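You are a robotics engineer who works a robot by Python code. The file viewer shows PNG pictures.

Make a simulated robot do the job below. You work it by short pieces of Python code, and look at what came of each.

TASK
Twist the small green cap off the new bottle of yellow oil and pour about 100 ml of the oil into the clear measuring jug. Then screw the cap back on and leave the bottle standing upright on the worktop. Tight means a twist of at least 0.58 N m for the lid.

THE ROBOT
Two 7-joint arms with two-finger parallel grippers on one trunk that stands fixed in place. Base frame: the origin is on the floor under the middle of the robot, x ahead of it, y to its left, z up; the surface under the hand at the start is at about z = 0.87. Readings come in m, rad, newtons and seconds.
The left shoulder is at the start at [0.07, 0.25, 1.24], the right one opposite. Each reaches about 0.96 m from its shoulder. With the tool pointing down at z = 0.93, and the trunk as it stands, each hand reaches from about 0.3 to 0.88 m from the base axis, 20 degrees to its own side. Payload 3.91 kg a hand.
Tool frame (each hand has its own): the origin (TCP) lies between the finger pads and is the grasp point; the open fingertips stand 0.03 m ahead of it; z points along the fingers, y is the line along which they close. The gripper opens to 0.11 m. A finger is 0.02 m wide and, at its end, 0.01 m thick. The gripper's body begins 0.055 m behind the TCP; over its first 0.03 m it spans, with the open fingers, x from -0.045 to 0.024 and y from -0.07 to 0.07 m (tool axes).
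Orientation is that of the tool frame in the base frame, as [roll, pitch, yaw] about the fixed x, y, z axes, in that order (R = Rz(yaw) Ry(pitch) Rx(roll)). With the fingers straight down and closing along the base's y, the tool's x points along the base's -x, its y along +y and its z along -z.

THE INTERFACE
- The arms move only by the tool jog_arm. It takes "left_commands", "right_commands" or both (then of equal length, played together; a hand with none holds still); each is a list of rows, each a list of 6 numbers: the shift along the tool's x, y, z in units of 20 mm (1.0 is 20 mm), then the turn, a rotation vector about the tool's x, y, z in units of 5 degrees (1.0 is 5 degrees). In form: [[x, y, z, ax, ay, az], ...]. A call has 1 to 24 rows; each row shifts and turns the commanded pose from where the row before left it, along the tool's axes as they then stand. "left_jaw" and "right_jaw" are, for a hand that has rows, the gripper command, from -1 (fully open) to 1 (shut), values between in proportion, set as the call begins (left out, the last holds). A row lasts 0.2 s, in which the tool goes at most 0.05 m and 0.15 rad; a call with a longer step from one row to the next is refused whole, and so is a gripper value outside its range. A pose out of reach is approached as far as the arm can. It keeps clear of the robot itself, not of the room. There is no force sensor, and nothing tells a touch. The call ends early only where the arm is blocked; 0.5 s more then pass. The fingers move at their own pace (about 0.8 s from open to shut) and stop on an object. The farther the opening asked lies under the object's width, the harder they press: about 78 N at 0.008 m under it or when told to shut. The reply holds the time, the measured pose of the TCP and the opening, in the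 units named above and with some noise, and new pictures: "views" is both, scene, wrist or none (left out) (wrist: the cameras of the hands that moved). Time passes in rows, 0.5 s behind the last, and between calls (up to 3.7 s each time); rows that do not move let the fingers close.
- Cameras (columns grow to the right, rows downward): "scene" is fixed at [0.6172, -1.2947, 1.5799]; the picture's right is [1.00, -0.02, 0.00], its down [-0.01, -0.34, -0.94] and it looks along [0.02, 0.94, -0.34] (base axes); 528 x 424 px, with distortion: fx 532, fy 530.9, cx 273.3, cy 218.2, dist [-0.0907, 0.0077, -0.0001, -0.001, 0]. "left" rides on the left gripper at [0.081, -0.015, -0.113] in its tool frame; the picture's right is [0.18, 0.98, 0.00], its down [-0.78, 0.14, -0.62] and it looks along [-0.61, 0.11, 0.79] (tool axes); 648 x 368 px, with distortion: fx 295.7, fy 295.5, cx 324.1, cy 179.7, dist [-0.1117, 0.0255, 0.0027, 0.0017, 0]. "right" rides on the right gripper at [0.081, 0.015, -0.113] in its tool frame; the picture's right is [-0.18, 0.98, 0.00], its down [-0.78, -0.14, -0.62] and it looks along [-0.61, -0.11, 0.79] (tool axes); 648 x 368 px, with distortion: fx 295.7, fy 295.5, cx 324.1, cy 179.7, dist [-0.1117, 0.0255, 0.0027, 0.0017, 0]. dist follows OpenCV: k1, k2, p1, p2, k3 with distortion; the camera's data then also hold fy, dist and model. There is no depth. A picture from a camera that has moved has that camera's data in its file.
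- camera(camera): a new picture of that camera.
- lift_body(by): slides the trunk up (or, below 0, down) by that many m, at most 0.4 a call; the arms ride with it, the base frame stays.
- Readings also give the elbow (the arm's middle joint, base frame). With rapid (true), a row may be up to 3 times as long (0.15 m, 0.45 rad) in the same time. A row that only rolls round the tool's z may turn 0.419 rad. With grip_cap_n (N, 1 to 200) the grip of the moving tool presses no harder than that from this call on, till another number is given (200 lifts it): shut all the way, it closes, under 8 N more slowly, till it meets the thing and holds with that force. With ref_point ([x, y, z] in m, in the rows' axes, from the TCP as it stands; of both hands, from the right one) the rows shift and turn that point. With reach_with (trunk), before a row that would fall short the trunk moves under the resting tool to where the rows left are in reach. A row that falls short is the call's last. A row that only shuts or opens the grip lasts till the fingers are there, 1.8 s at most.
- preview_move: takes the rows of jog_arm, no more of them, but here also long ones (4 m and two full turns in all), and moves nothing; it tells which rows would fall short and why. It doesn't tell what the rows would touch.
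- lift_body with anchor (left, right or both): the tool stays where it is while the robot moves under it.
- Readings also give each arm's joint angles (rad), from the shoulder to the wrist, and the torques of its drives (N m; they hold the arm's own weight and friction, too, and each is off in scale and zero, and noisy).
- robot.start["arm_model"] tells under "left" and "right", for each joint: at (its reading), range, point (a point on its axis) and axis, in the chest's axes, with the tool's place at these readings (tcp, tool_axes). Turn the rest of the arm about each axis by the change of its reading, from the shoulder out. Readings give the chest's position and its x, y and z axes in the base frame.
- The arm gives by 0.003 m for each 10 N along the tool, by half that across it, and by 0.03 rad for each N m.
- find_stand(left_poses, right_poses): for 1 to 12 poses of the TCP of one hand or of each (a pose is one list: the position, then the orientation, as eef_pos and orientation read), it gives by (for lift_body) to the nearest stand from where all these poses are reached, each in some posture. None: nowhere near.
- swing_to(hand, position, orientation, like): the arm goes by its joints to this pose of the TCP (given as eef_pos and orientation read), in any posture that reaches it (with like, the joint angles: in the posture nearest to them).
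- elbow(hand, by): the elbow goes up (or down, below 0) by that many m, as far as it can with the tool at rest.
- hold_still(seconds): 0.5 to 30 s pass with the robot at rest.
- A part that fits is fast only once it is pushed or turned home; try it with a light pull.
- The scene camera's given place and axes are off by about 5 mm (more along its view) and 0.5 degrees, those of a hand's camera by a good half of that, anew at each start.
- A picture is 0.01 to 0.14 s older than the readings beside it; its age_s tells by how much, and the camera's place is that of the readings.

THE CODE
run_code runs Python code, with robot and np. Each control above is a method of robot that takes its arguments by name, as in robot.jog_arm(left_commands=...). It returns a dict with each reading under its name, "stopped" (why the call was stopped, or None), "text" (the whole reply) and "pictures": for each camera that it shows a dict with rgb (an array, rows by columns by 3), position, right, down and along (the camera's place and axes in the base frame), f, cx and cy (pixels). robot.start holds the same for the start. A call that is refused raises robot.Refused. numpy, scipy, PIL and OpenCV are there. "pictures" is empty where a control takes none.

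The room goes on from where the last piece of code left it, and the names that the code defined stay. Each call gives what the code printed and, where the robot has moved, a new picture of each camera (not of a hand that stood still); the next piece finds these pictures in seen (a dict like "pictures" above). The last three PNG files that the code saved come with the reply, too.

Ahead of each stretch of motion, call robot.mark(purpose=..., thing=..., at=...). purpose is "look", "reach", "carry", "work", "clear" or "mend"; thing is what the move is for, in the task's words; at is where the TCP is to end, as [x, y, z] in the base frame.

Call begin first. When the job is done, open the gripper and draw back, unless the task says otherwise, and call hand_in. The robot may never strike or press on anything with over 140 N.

Request:
begin()

```text
The code runs in /workdir/runs/start0.
time_s: 0.0
left_eef_pos: [0.4973, 0.0535, 1.3613]
left_orientation: [-3.141, -0.001, -3.141]
left_gripper_width: 0.1102
left_joint angles: [1.955, 0.375, -1.225, 1.616, -1.155, 2.011, -1.742]
left_joint torques: [22.54, 0.26, 8.51, -1.92, -0.04, -0.27, 0.24]
left_elbow: [0.4192, 0.3793, 1.3898]
right_eef_pos: [0.495, -0.4236, 1.2789]
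right_orientation: [3.139, -0.001, 3.141]
right_gripper_width: 0.1098
right_joint angles: [-0.267, 2.197, 0.461, 1.801, -0.958, 1.548, -2.686]
right_joint torques: [12.5, 14.55, 8.09, -5.16, 0.09, 0.01, 0.07]
right_elbow: [0.1508, -0.5706, 1.4695]
trunk travel left (down, up): [-0.675, 0.265]
chest position: [0.0041, -0.0007, 1.2392]
chest axes: [[1.0, -0.0004, -0.0034], [0.0004, 1.0, 0.0012], [0.0034, -0.0012, 1.0]]
at 0 s; pictures: scene, right, left
```

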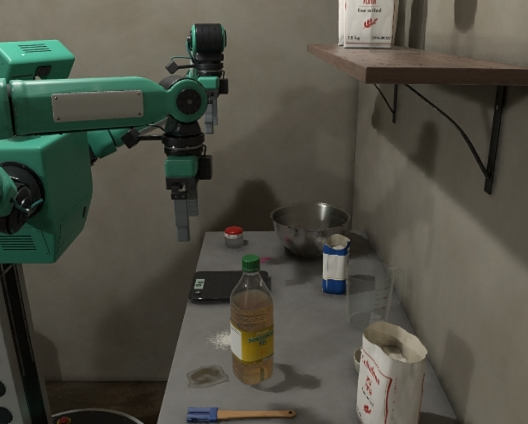

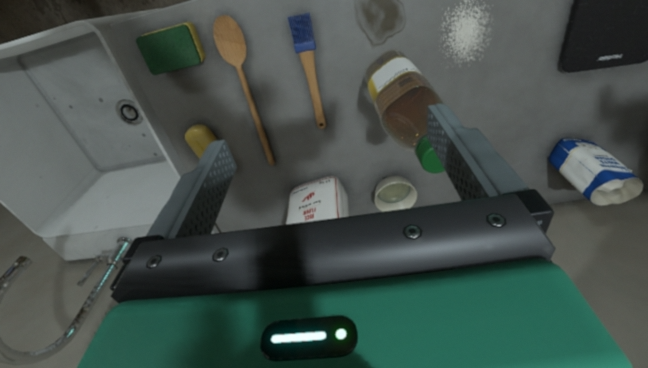

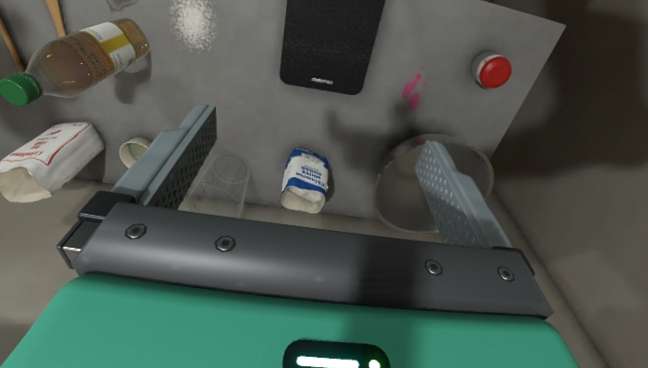

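```python
import numpy as np, cv2, json, os
from PIL import Image
S=robot.start
print(S.keys())
for k,v in S.items():
    if k not in('pictures','text'): print(k,v)
for c,p in S['pictures'].items():
    print(c,{k:(v if k!='rgb' else v.shape) for k,v in p.items()})
def save(rgb,name,scale=2,box=None):
    im=Image.fromarray(rgb)
    if box: im=im.crop(box)
    im=im.resize((int(im.width*scale),int(im.height*scale)),Image.BICUBIC)
    im.save(name)
save(S['pictures']['scene']['rgb'],'scene.png',4,(160,190,460,424))
save(S['pictures']['left']['rgb'],'left.png',2.5)
save(S['pictures']['right']['rgb'],'right.png',2.5)
print(os.listdir('.'))
```

```text
dict_keys(['stopped', 'text', 'time_s', 'left_eef_pos', 'left_orientation', 'left_gripper_width', 'left_joint angles', 'left_joint torques', 'left_elbow', 'right_eef_pos', 'right_orientation', 'right_gripper_width', 'right_joint angles', 'right_joint torques', 'right_elbow', 'trunk travel left (down, up)', 'chest position', 'chest axes', 'pictures', 'arm_model'])
stopped None
time_s 0.0
left_eef_pos [0.4973, 0.0535, 1.3613]
left_orientation [-3.141, -0.001, -3.141]
left_gripper_width 0.1102
left_joint angles [1.955, 0.375, -1.225, 1.616, -1.155, 2.011, -1.742]
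left_joint torques [22.54, 0.26, 8.51, -1.92, -0.04, -0.27, 0.24]
left_elbow [0.4192, 0.3793, 1.3898]
right_eef_pos [0.495, -0.4236, 1.2789]
right_orientation [3.139, -0.001, 3.141]
right_gripper_width 0.1098
right_joint angles [-0.267, 2.197, 0.461, 1.801, -0.958, 1.548, -2.686]
right_joint torques [12.5, 14.55, 8.09, -5.16, 0.09, 0.01, 0.07]
right_elbow [0.1508, -0.5706, 1.4695]
trunk travel left (down, up) [-0.675, 0.265]
chest position [0.0041, -0.0007, 1.2392]
chest axes [[1.0, -0.0004, -0.0034], [0.0004, 1.0, 0.0012], [0.0034, -0.0012, 1.0]]
arm_model {'left': {'at': [1.95459, 0.37455, -1.22592, 1.61687, -1.15454, 2.00975, -1.74201], 'range': [[-1.15192, 2.96706], [-0.40143, 2.56563], [-2.56563, 2.56563], [0.03491, 2.51327], [-2.86234, 2.86234], [-2.00713, 2.00713], [-3.00197, 3.00197]], 'point': [[0.0658, 0.1759, 0.0003], [0.0658, 0.2515, 0.0003], [0.1692, 0.2954, 0.0424], [0.4143, 0.3805, 0.1496], [0.4496, 0.2814, 0.2076], [0.4876, 0.0572, 0.3151], [0.488, 0.0571, 0.2601]], 'axis': [[0.0, -1.0, 0.0012], [-0.3776, 0.0011, 0.926], [-0.8618, -0.3662, -0.351], [0.4699, -0.3156, -0.8244], [-0.1512, 0.8913, -0.4274], [0.9854, 0.1701, 0.0062], [-0.0066, 0.0016, 1.0]], 'slides': [False, False, False, False, False, False, False], 'tcp': [0.4889, 0.0569, 0.1251], 'tool_axes': [[-1.0, 0.0004, -0.0066], [0.0004, 1.0, -0.0016], [0.0066, -0.0016, -1.0]]}, 'right': {'at': [-0.26669, 2.19719, 0.46112, 1.80118, -0.95766, 1.54828, -2.68693], 'range': [[-1.15192, 2.96706], [-0.40143, 2.56563], [-2.56563, 2.56563], [0.03491, 2.51327], [-2.86234, 2.86234], [-2.00713, 2.00713], [-3.00197, 3.00197]], 'point': [[0.0658, -0.1729, 0.0008], [0.0658, -0.2485, 0.0009], [0.0841, -0.3457, 0.0689], [0.1459, -0.5671, 0.23], [0.2597, -0.5297, 0.2394], [0.4857, -0.4193, 0.235], [0.486, -0.4193, 0.18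]], 'axis': [[0.0, -1.0, 0.0012], [-0.9656, 0.0003, 0.2602], [0.1525, -0.8094, 0.5671], [-0.2408, 0.526, 0.8156], [0.8984, 0.4389, -0.0178], [-0.439, 0.8985, -0.0036], [0.0058, -0.0012, -1.0]], 'slides': [False, False, False, False, False, False, False], 'tcp': [0.4868, -0.4195, 0.045], 'tool_axes': [[-1.0, 0.0002, -0.0058], [0.0002, 1.0, -0.0012], [0.0058, -0.0012, -1.0]]}}
scene {'position': array([ 0.6172, -1.2947,  1.5799]), 'right': array([ 0.9998, -0.0212,  0.    ]), 'down': array([-0.0073, -0.3436, -0.9391]), 'along': array([ 0.0199,  0.9389, -0.3437]), 'f': 532.0, 'cx': 273.3, 'cy': 218.2, 'fy': 530.9, 'dist': array([-0.0907,  0.0077, -0.0001, -0.001 ,  0.    ]), 'model': 'radial', 'age_s': 0.081, 'rgb': (424, 528, 3)}
right {'position': array([ 0.4145, -0.409 ,  1.3932]), 'right': array([1.786e-01, 9.839e-01, 4.000e-04]), 'down': array([ 0.777 , -0.1412,  0.6134]), 'along': array([ 0.6036, -0.1093, -0.7898]), 'f': 295.7, 'cx': 324.1, 'cy': 179.7, 'fy': 295.5, 'dist': array([-0.1117,  0.0255,  0.0027,  0.0017,  0.    ]), 'model': 'radial', 'age_s': 0.042, 'rgb': (368, 648, 3)}
left {'position': array([0.4174, 0.0401, 1.4729]), 'right': array([-1.773e-01,  9.841e-01, -3.000e-04]), 'down': array([0.7759, 0.14  , 0.6151]), 'along': array([ 0.6054,  0.1089, -0.7885]), 'f': 295.7, 'cx': 324.1, 'cy': 179.7, 'fy': 295.5, 'dist': array([-0.1117,  0.0255,  0.0027,  0.0017,  0.    ]), 'model': 'radial', 'age_s': 0.039, 'rgb': (368, 648, 3)}
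['now.json', '.link', '.new', '.mark', 'scene.png', '.shown', 'printed.txt', 'left.png', 'pics', 'right.png']
at 0 s; pictures: scene.png, left.png, right.png
```

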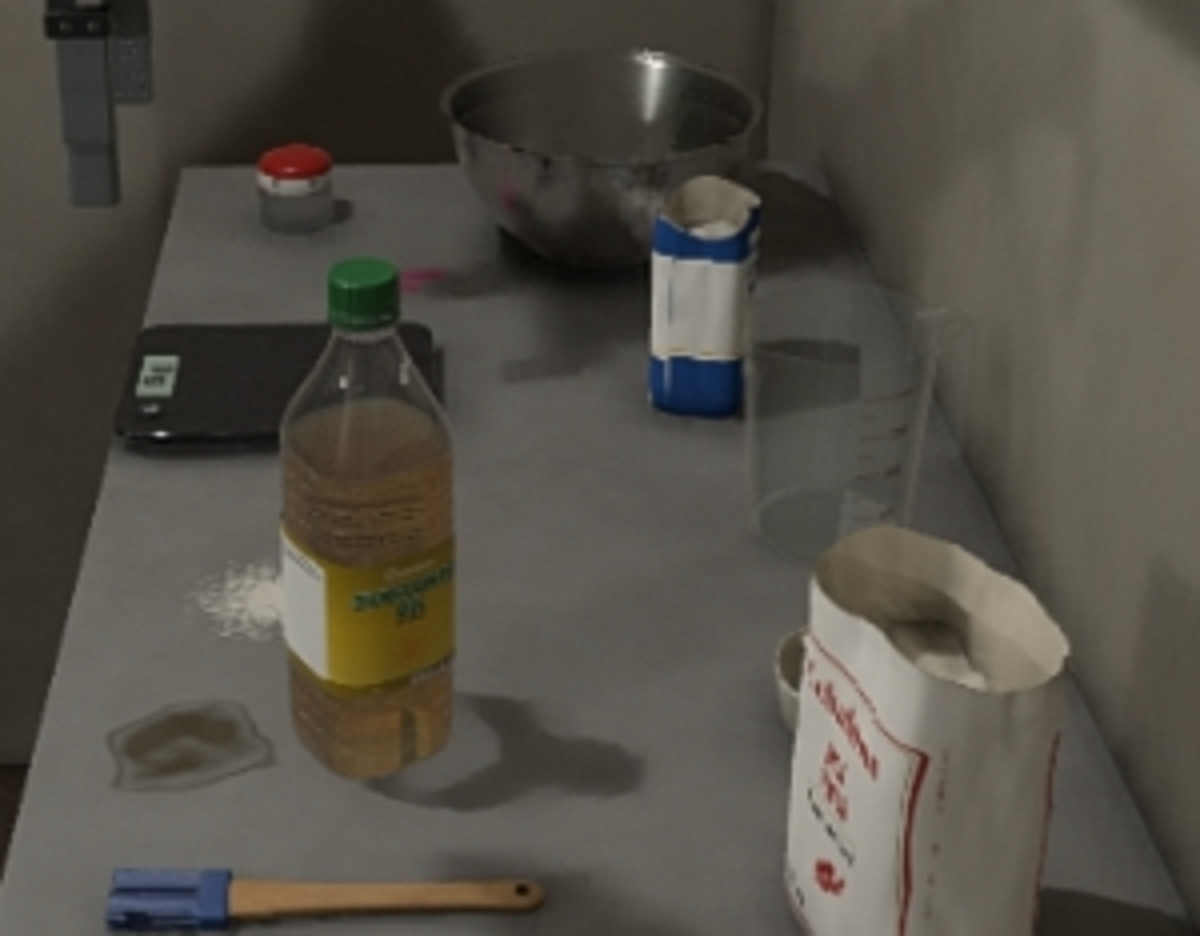

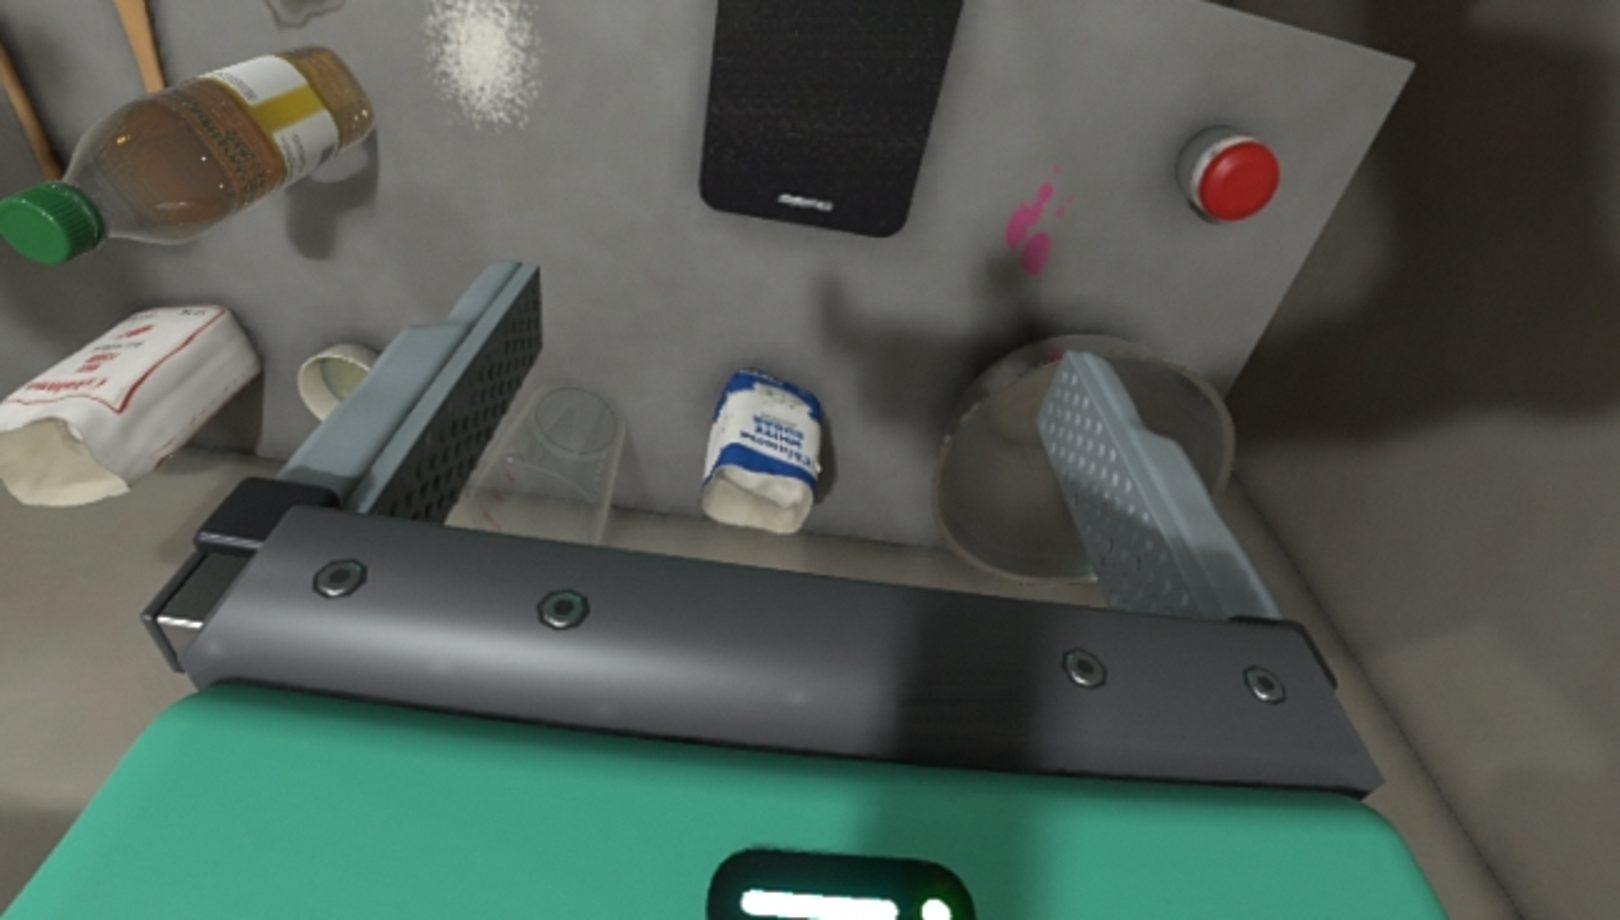

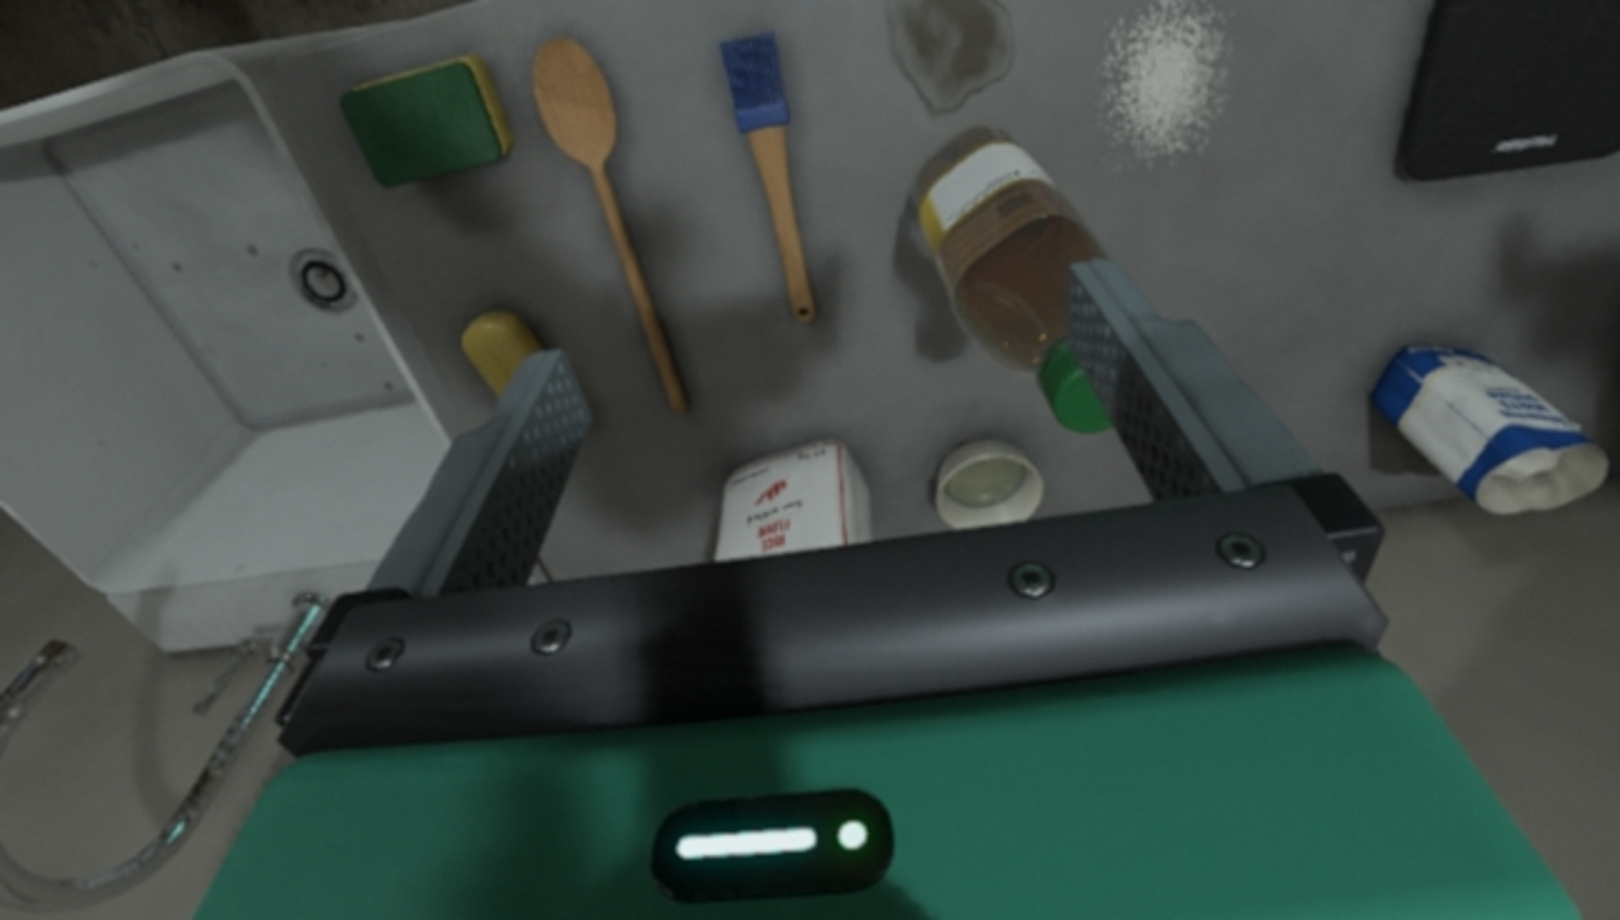

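```python
from scipy.spatial.transform import Rotation as Rot
from scipy.optimize import least_squares
def K(p): return np.array([[p['f'],0,p['cx']],[0,p['fy'],p['cy']],[0,0,1.]])
def Rc(p):
    M=np.array([p['right'],p['down'],p['along']]); u,s,vt=np.linalg.svd(M); return u@vt
def ray(p,u,v):
    x=cv2.undistortPointsIter(np.array([[[u,v]]],float),K(p),np.array(p['dist'],float),None,None,(3,100,1e-10))[0,0]
    d=Rc(p).T@np.array([x[0],x[1],1.]); return d/np.linalg.norm(d)
def proj(p,X):
    X=np.atleast_2d(np.array(X,float)); Y=(X-p['position'])@Rc(p).T
    uv,_=cv2.projectPoints(Y,np.zeros(3),np.zeros(3),K(p),np.array(p['dist'],float)); return uv[:,0]
def onz(p,u,v,z):
    d=ray(p,u,v); return p['position']+d*(z-p['position'][2])/d[2]
def tri(obs):
    A=np.zeros((3,3));b=np.zeros(3)
    for p,u,v in obs:
        d=ray(p,u,v);M=np.eye(3)-np.outer(d,d);A+=M;b+=M@p['position']
    X=np.linalg.solve(A,b)
    return X,[np.round(proj(p,X)[0]-[u,v],1) for p,u,v in obs]
def avg(cam,n=8):
    ps=[robot.camera(camera=cam)['pictures'][cam] for i in range(n)]
    p=dict(ps[-1]); p['f32']=np.mean([q['rgb'].astype(float) for q in ps],0); p['rgb']=np.clip(p['f32']+.5,0,255).astype(np.uint8)
    for k in('position','right','down','along'): p[k]=np.mean([q[k] for q in ps],0)
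    return p
def zoom(p,box,name,scale=8,gain=1.0,pts=None,lines=None,grid=10,lo=0):
    src=p.get('f32',p['rgb'].astype(float))
    x0,y0,x1,y1=box
    im=np.clip((src[y0:y1,x0:x1]-lo)*gain,0,255).astype(np.float32)
    im=np.clip(cv2.resize(im,None,fx=scale,fy=scale,interpolation=cv2.INTER_CUBIC),0,255).astype(np.uint8).copy()
    f=lambda u,v:(int(round((u-x0+.5)*scale-.5)),int(round((v-y0+.5)*scale-.5)))
    if grid:
        for u in range((x0//grid+1)*grid,x1,grid):
            a=f(u,y0)[0]; cv2.line(im,(a,0),(a,8),(255,255,0),1); cv2.putText(im,str(u),(a-12,20),0,.38,(255,255,0),1)
        for v in range((y0//grid+1)*grid,y1,grid):
            a=f(x0,v)[1]; cv2.line(im,(0,a),(8,a),(255,255,0),1); cv2.putText(im,str(v),(10,a+4),0,.38,(255,255,0),1)
    if pts is not None:
        for u,v in pts: cv2.circle(im,f(u,v),2,(255,0,255),-1)
    if lines is not None:
        for L in lines:
            for a in L: cv2.circle(im,f(*a),1,(0,255,255),-1)
    Image.fromarray(im).save(name)
r=robot.camera(camera='scene'); print(r.keys(), r.get('time_s'))
sc0=avg('scene',12); l0=avg('left',8); r0=avg('right',8)
print(robot.camera(camera='scene').get('time_s'))
zoom(sc0,(210,245,300,395),'a.png',8,1.5)
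zoom(sc0,(330,245,430,345),'b.png',10,3,lo=40)
zoom(l0,(160,130,280,230),'c.png',9,2.5,lo=50)
```

```text
dict_keys(['stopped', 'text', 'taken', 'pictures']) None
None
at 0 s; pictures: a.png, b.png, c.png
```

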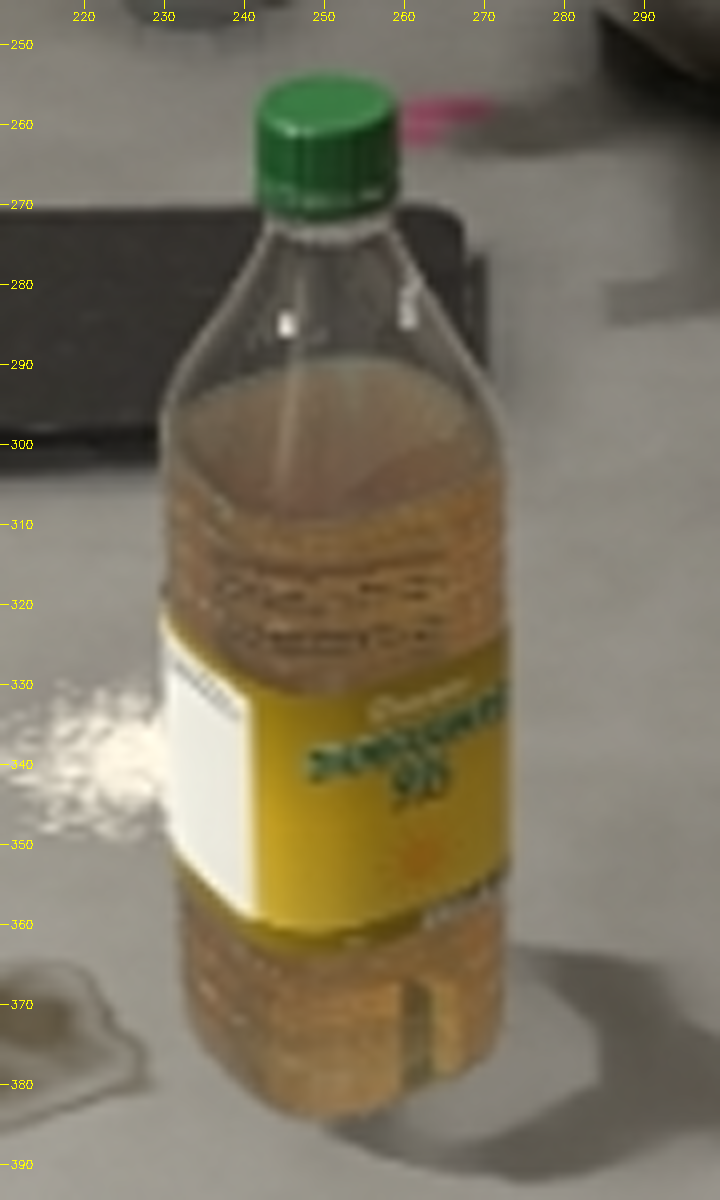

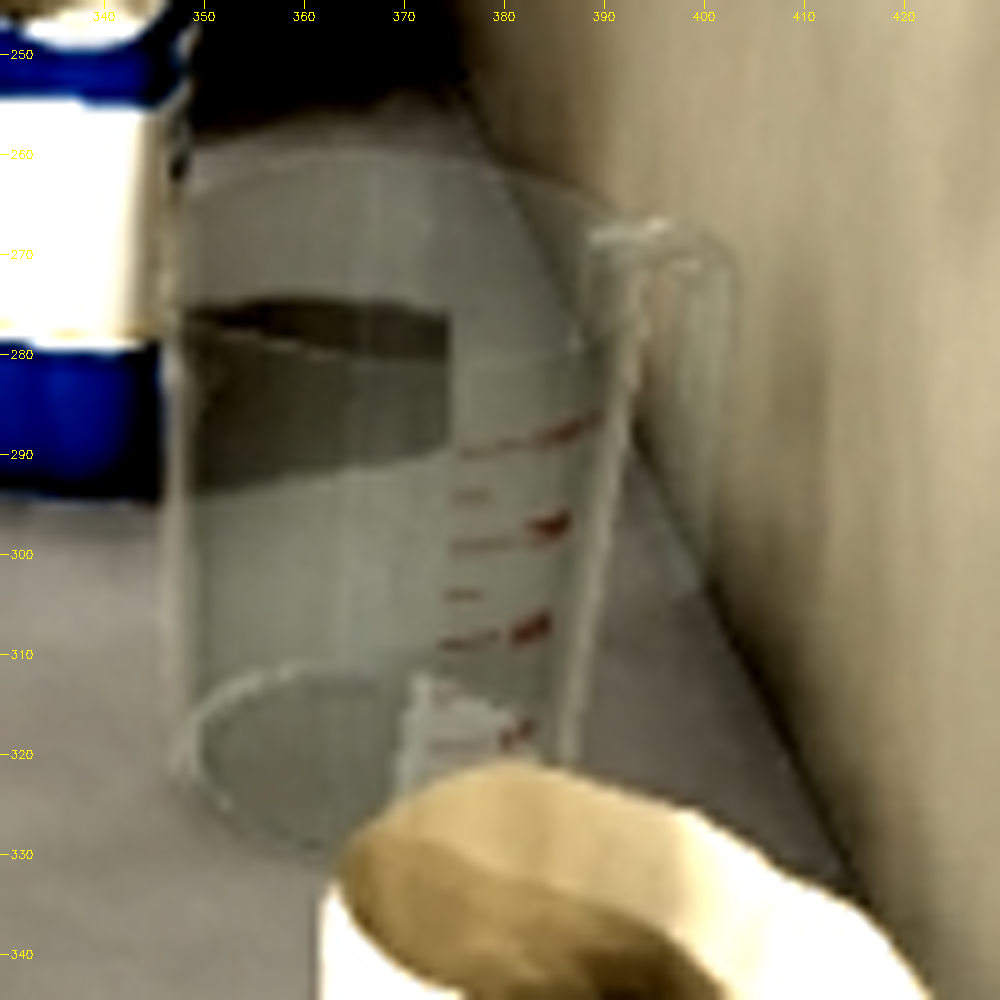

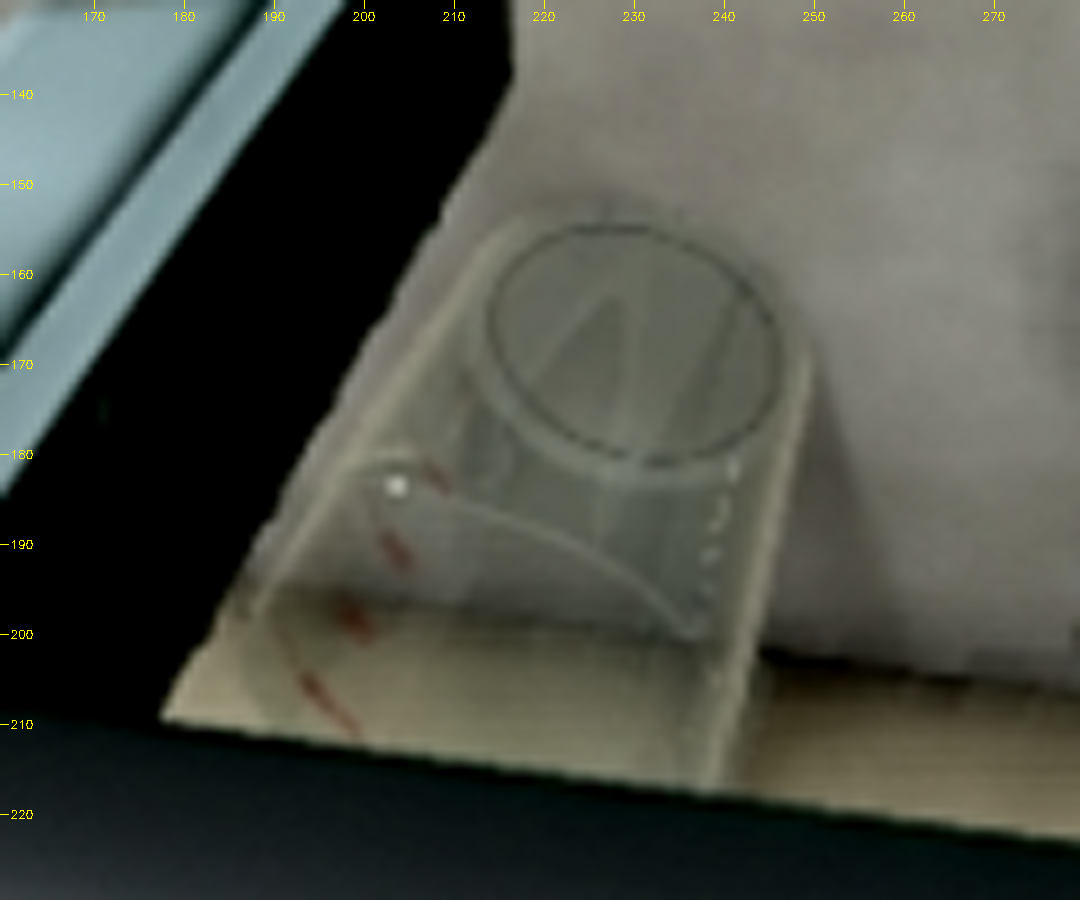

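```python
zoom(l0,(0,0,160,120),'a.png',8,1.5)
zoom(r0,(340,30,470,190),'b.png',7,1.8)
zoom(sc0,(0,0,528,424),'c.png',2.5,1.5,grid=50)
```

```text
at 0 s; pictures: a.png, b.png, c.png
```

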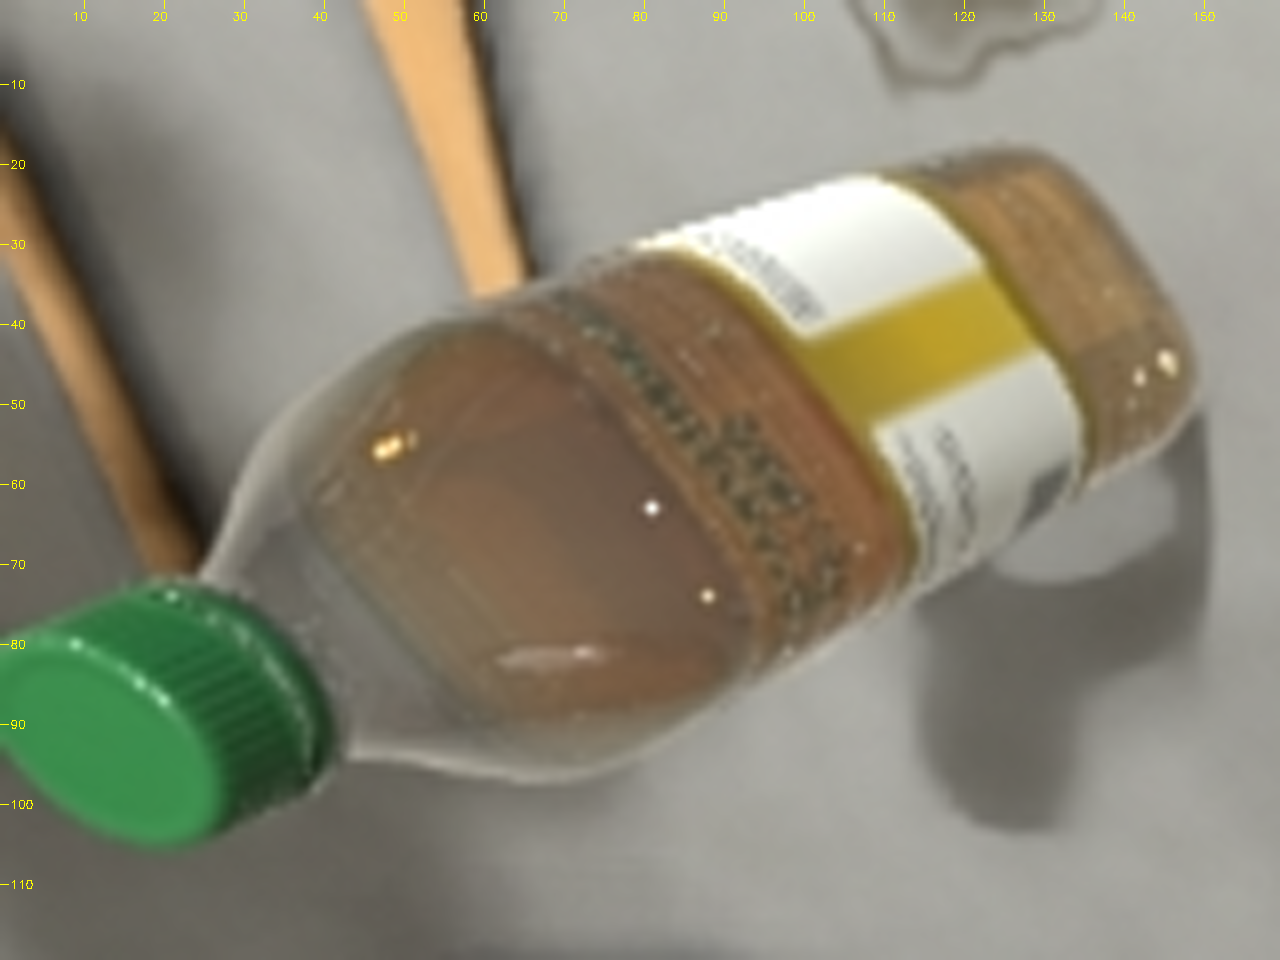

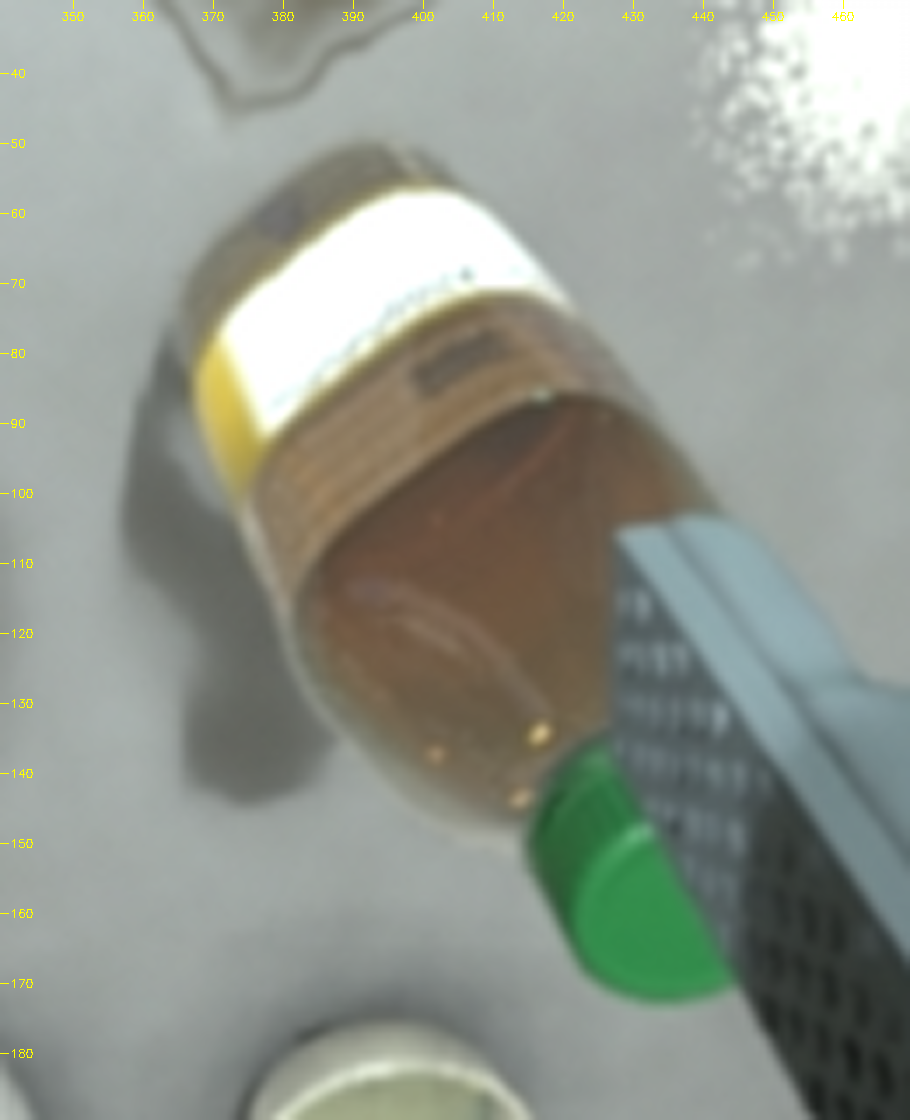

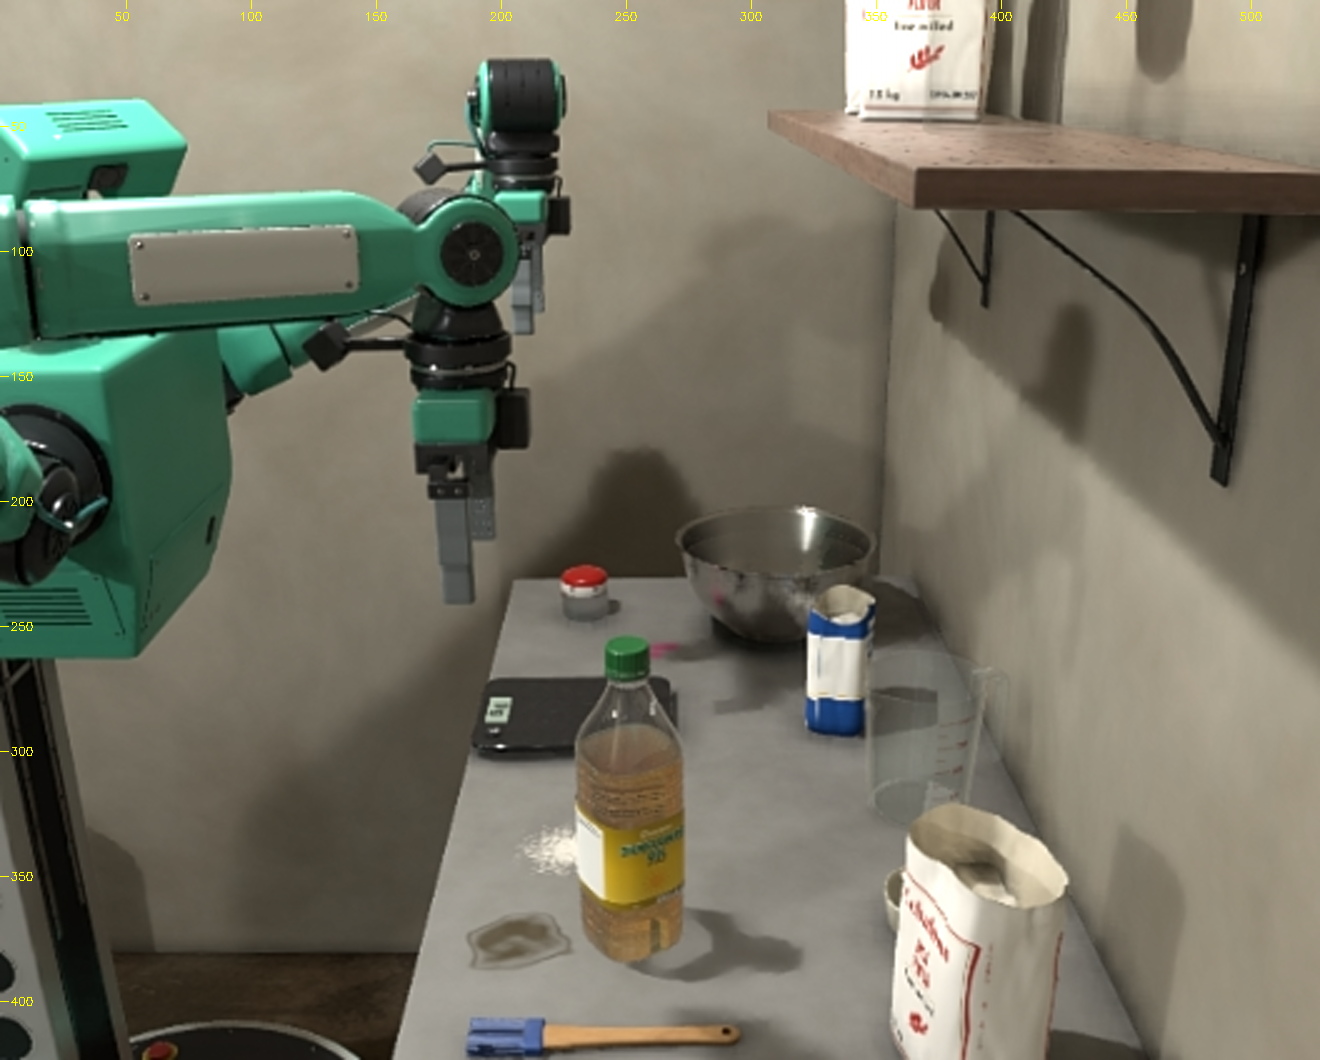

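```python
np.set_printoptions(precision=4,suppress=True,linewidth=160)
print('cap top',tri([(sc0,250.2,257.6),(l0,13,92.7),(r0,434.5,160)]))
print('cap top sc,l',tri([(sc0,250.2,257.6),(l0,13,92.7)]))
print('cap top l,r',tri([(r0,434.5,160),(l0,13,92.7)]))
print('brush hole',tri([(sc0,290.5,412.3),(r0,320.8,124.3)]))
print('stain tip',tri([(sc0,228,380),(r0,373,45.5),(l0,112,10.5)]))
print('table corner',tri([(sc0,205,231.5),(l0,565.5,25)]))
print('red top',tri([(sc0,233.5,230),(l0,495,71.5)]))
print('jug bottom',tri([(sc0,366,320.7),(l0,230,168)]))
print('flour spot',tri([(sc0,225,340),(l0,193,20),(r0,466,30)]))
for z in (0.87,):
    print('wall line',onz(l0,260,203,z),onz(l0,200,196.5,z),onz(sc0,400,302,z),onz(sc0,415,333,z))
    print('front edge',onz(sc0,170,375,z),onz(sc0,205,231.5,z))
    print('cup',onz(r0,395,192,z+.02))
    print('sugar',onz(l0,310,150,z),onz(sc0,335,294,z))
    print('flour',onz(r0,335,177,z),onz(l0,90,122,z),onz(l0,104,146,z),onz(r0,292,187,z))
```

```text
cap top (array([ 0.5967, -0.3276,  1.1448]), [array([ 2.5, -1. ]), array([-1.6, -2.7]), array([-0.1, -2.1])])
cap top sc,l (array([ 0.5957, -0.327 ,  1.1441]), [array([ 2. , -0.8]), array([-1. , -3.5])])
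cap top l,r (array([ 0.6   , -0.3272,  1.1444]), [array([0. , 0.3]), array([ 0.1, -0.3])])
brush hole (array([ 0.6716, -0.4637,  0.8738]), [array([ 1.6, -1. ]), array([-0.8, -1.7])])
stain tip (array([ 0.5447, -0.3503,  0.8671]), [array([ 2.1, -1. ]), array([-1.2, -0.9]), array([ 0.1, -1.5])])
table corner (array([0.41  , 0.5224, 0.8655]), [array([ 1.3, -0.2]), array([ 0.8, -2.5])])
red top (array([0.5203, 0.3891, 0.9228]), [array([ 0.7, -0.3]), array([ 0.2, -1.4])])
jug bottom (array([ 0.8821, -0.1189,  0.8695]), [array([ 0.9, -0.7]), array([-0. , -1.2])])
flour spot (array([ 0.5378, -0.1926,  0.8679]), [array([ 5.7, -1.7]), array([-1. , -4.5]), array([-0.8, -3.8])])
wall line [ 0.9925 -0.0372  0.87  ] [ 0.9989 -0.2044  0.87  ] [ 0.9898 -0.0291  0.87  ] [ 0.9893 -0.1854  0.87  ]
front edge [ 0.4142 -0.3389  0.87  ] [0.4069 0.5088 0.87  ]
cup [ 0.8617 -0.3287  0.89  ]
sugar [0.7972 0.0739 0.87  ] [0.818  0.0223 0.87  ]
flour [ 0.8112 -0.4562  0.87  ] [ 0.8054 -0.4618  0.87  ] [ 0.8712 -0.4435  0.87  ] [ 0.822  -0.5574  0.87  ]
at 0 s; pictures: none, as the robot has not moved
```

```python
def pose(r,h): return np.array(r[h+'_eef_pos']),Rot.from_euler('xyz',r[h+'_orientation']).as_matrix()
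def tips(r,h):
    p,R=pose(r,h); w=r[h+'_gripper_width']/2
    P=[[x,s*(w+t),0.03] for s in(-1,1) for t in (0,0.01) for x in(-.01,.01)]
    return p+np.array(P)@R.T
print(proj(l0,tips(S,'left')));print(proj(r0,tips(S,'right')));print(proj(sc0,tips(S,'right')));print(proj(sc0,tips(S,'left')))
def cat(names,out,axis=1):
    ims=[np.array(Image.open(n)) for n in names]
    o=1-axis; m=max(i.shape[o] for i in ims)
    ims=[np.pad(i,[(0,m-i.shape[0]) if o==0 else (0,4),(0,m-i.shape[1]) if o==1 else (0,4),(0,0)]) for i in ims]
    Image.fromarray(np.concatenate(ims,axis)).save(out)
zoom(l0,(180,90,240,160),'t1.png',10,1.8,pts=proj(l0,tips(S,'left')));zoom(l0,(400,120,460,190),'t2.png',10,1.8,pts=proj(l0,tips(S,'left')));cat(['t1.png','t2.png'],'a.png')
zoom(r0,(195,120,255,190),'t1.png',10,1.8,pts=proj(r0,tips(S,'right')));zoom(r0,(410,90,470,160),'t2.png',10,1.8,pts=proj(r0,tips(S,'right')));cat(['t1.png','t2.png'],'b.png')
zoom(sc0,(160,180,220,250),'t1.png',10,1.8,pts=proj(sc0,tips(S,'right')));zoom(sc0,(185,80,245,150),'t2.png',10,1.8,pts=proj(sc0,tips(S,'left')));cat(['t1.png','t2.png'],'c.png')
```

```text
[[221.7374 138.1791]
 [220.9347 105.1474]
 [203.936  135.6732]
 [201.8367 102.4425]
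 [411.127  166.5601]
 [423.5613 137.6997]
 [426.7595 169.0416]
 [440.1017 140.6663]]
[[237.5261 165.6319]
 [225.3963 137.2293]
 [222.2494 168.0852]
 [209.2669 140.1656]
 [423.3427 137.5409]
 [423.8581 104.8884]
 [441.0498 135.0314]
 [442.8393 102.1564]]
[[194.9348 237.1067]
 [182.8511 237.1775]
 [194.2193 239.4208]
 [182.0065 239.4918]
 [201.9086 214.5936]
 [191.0835 214.6601]
 [202.4729 212.7751]
 [191.7498 212.8412]]
[[217.1599 132.498 ]
 [208.9817 132.5482]
 [216.8387 133.28  ]
 [208.6007 133.3308]
 [220.4135 124.5797]
 [212.8414 124.6244]
 [220.6851 123.9192]
 [213.1636 123.9633]]
at 0 s; pictures: t1.png, t2.png, c.png
```

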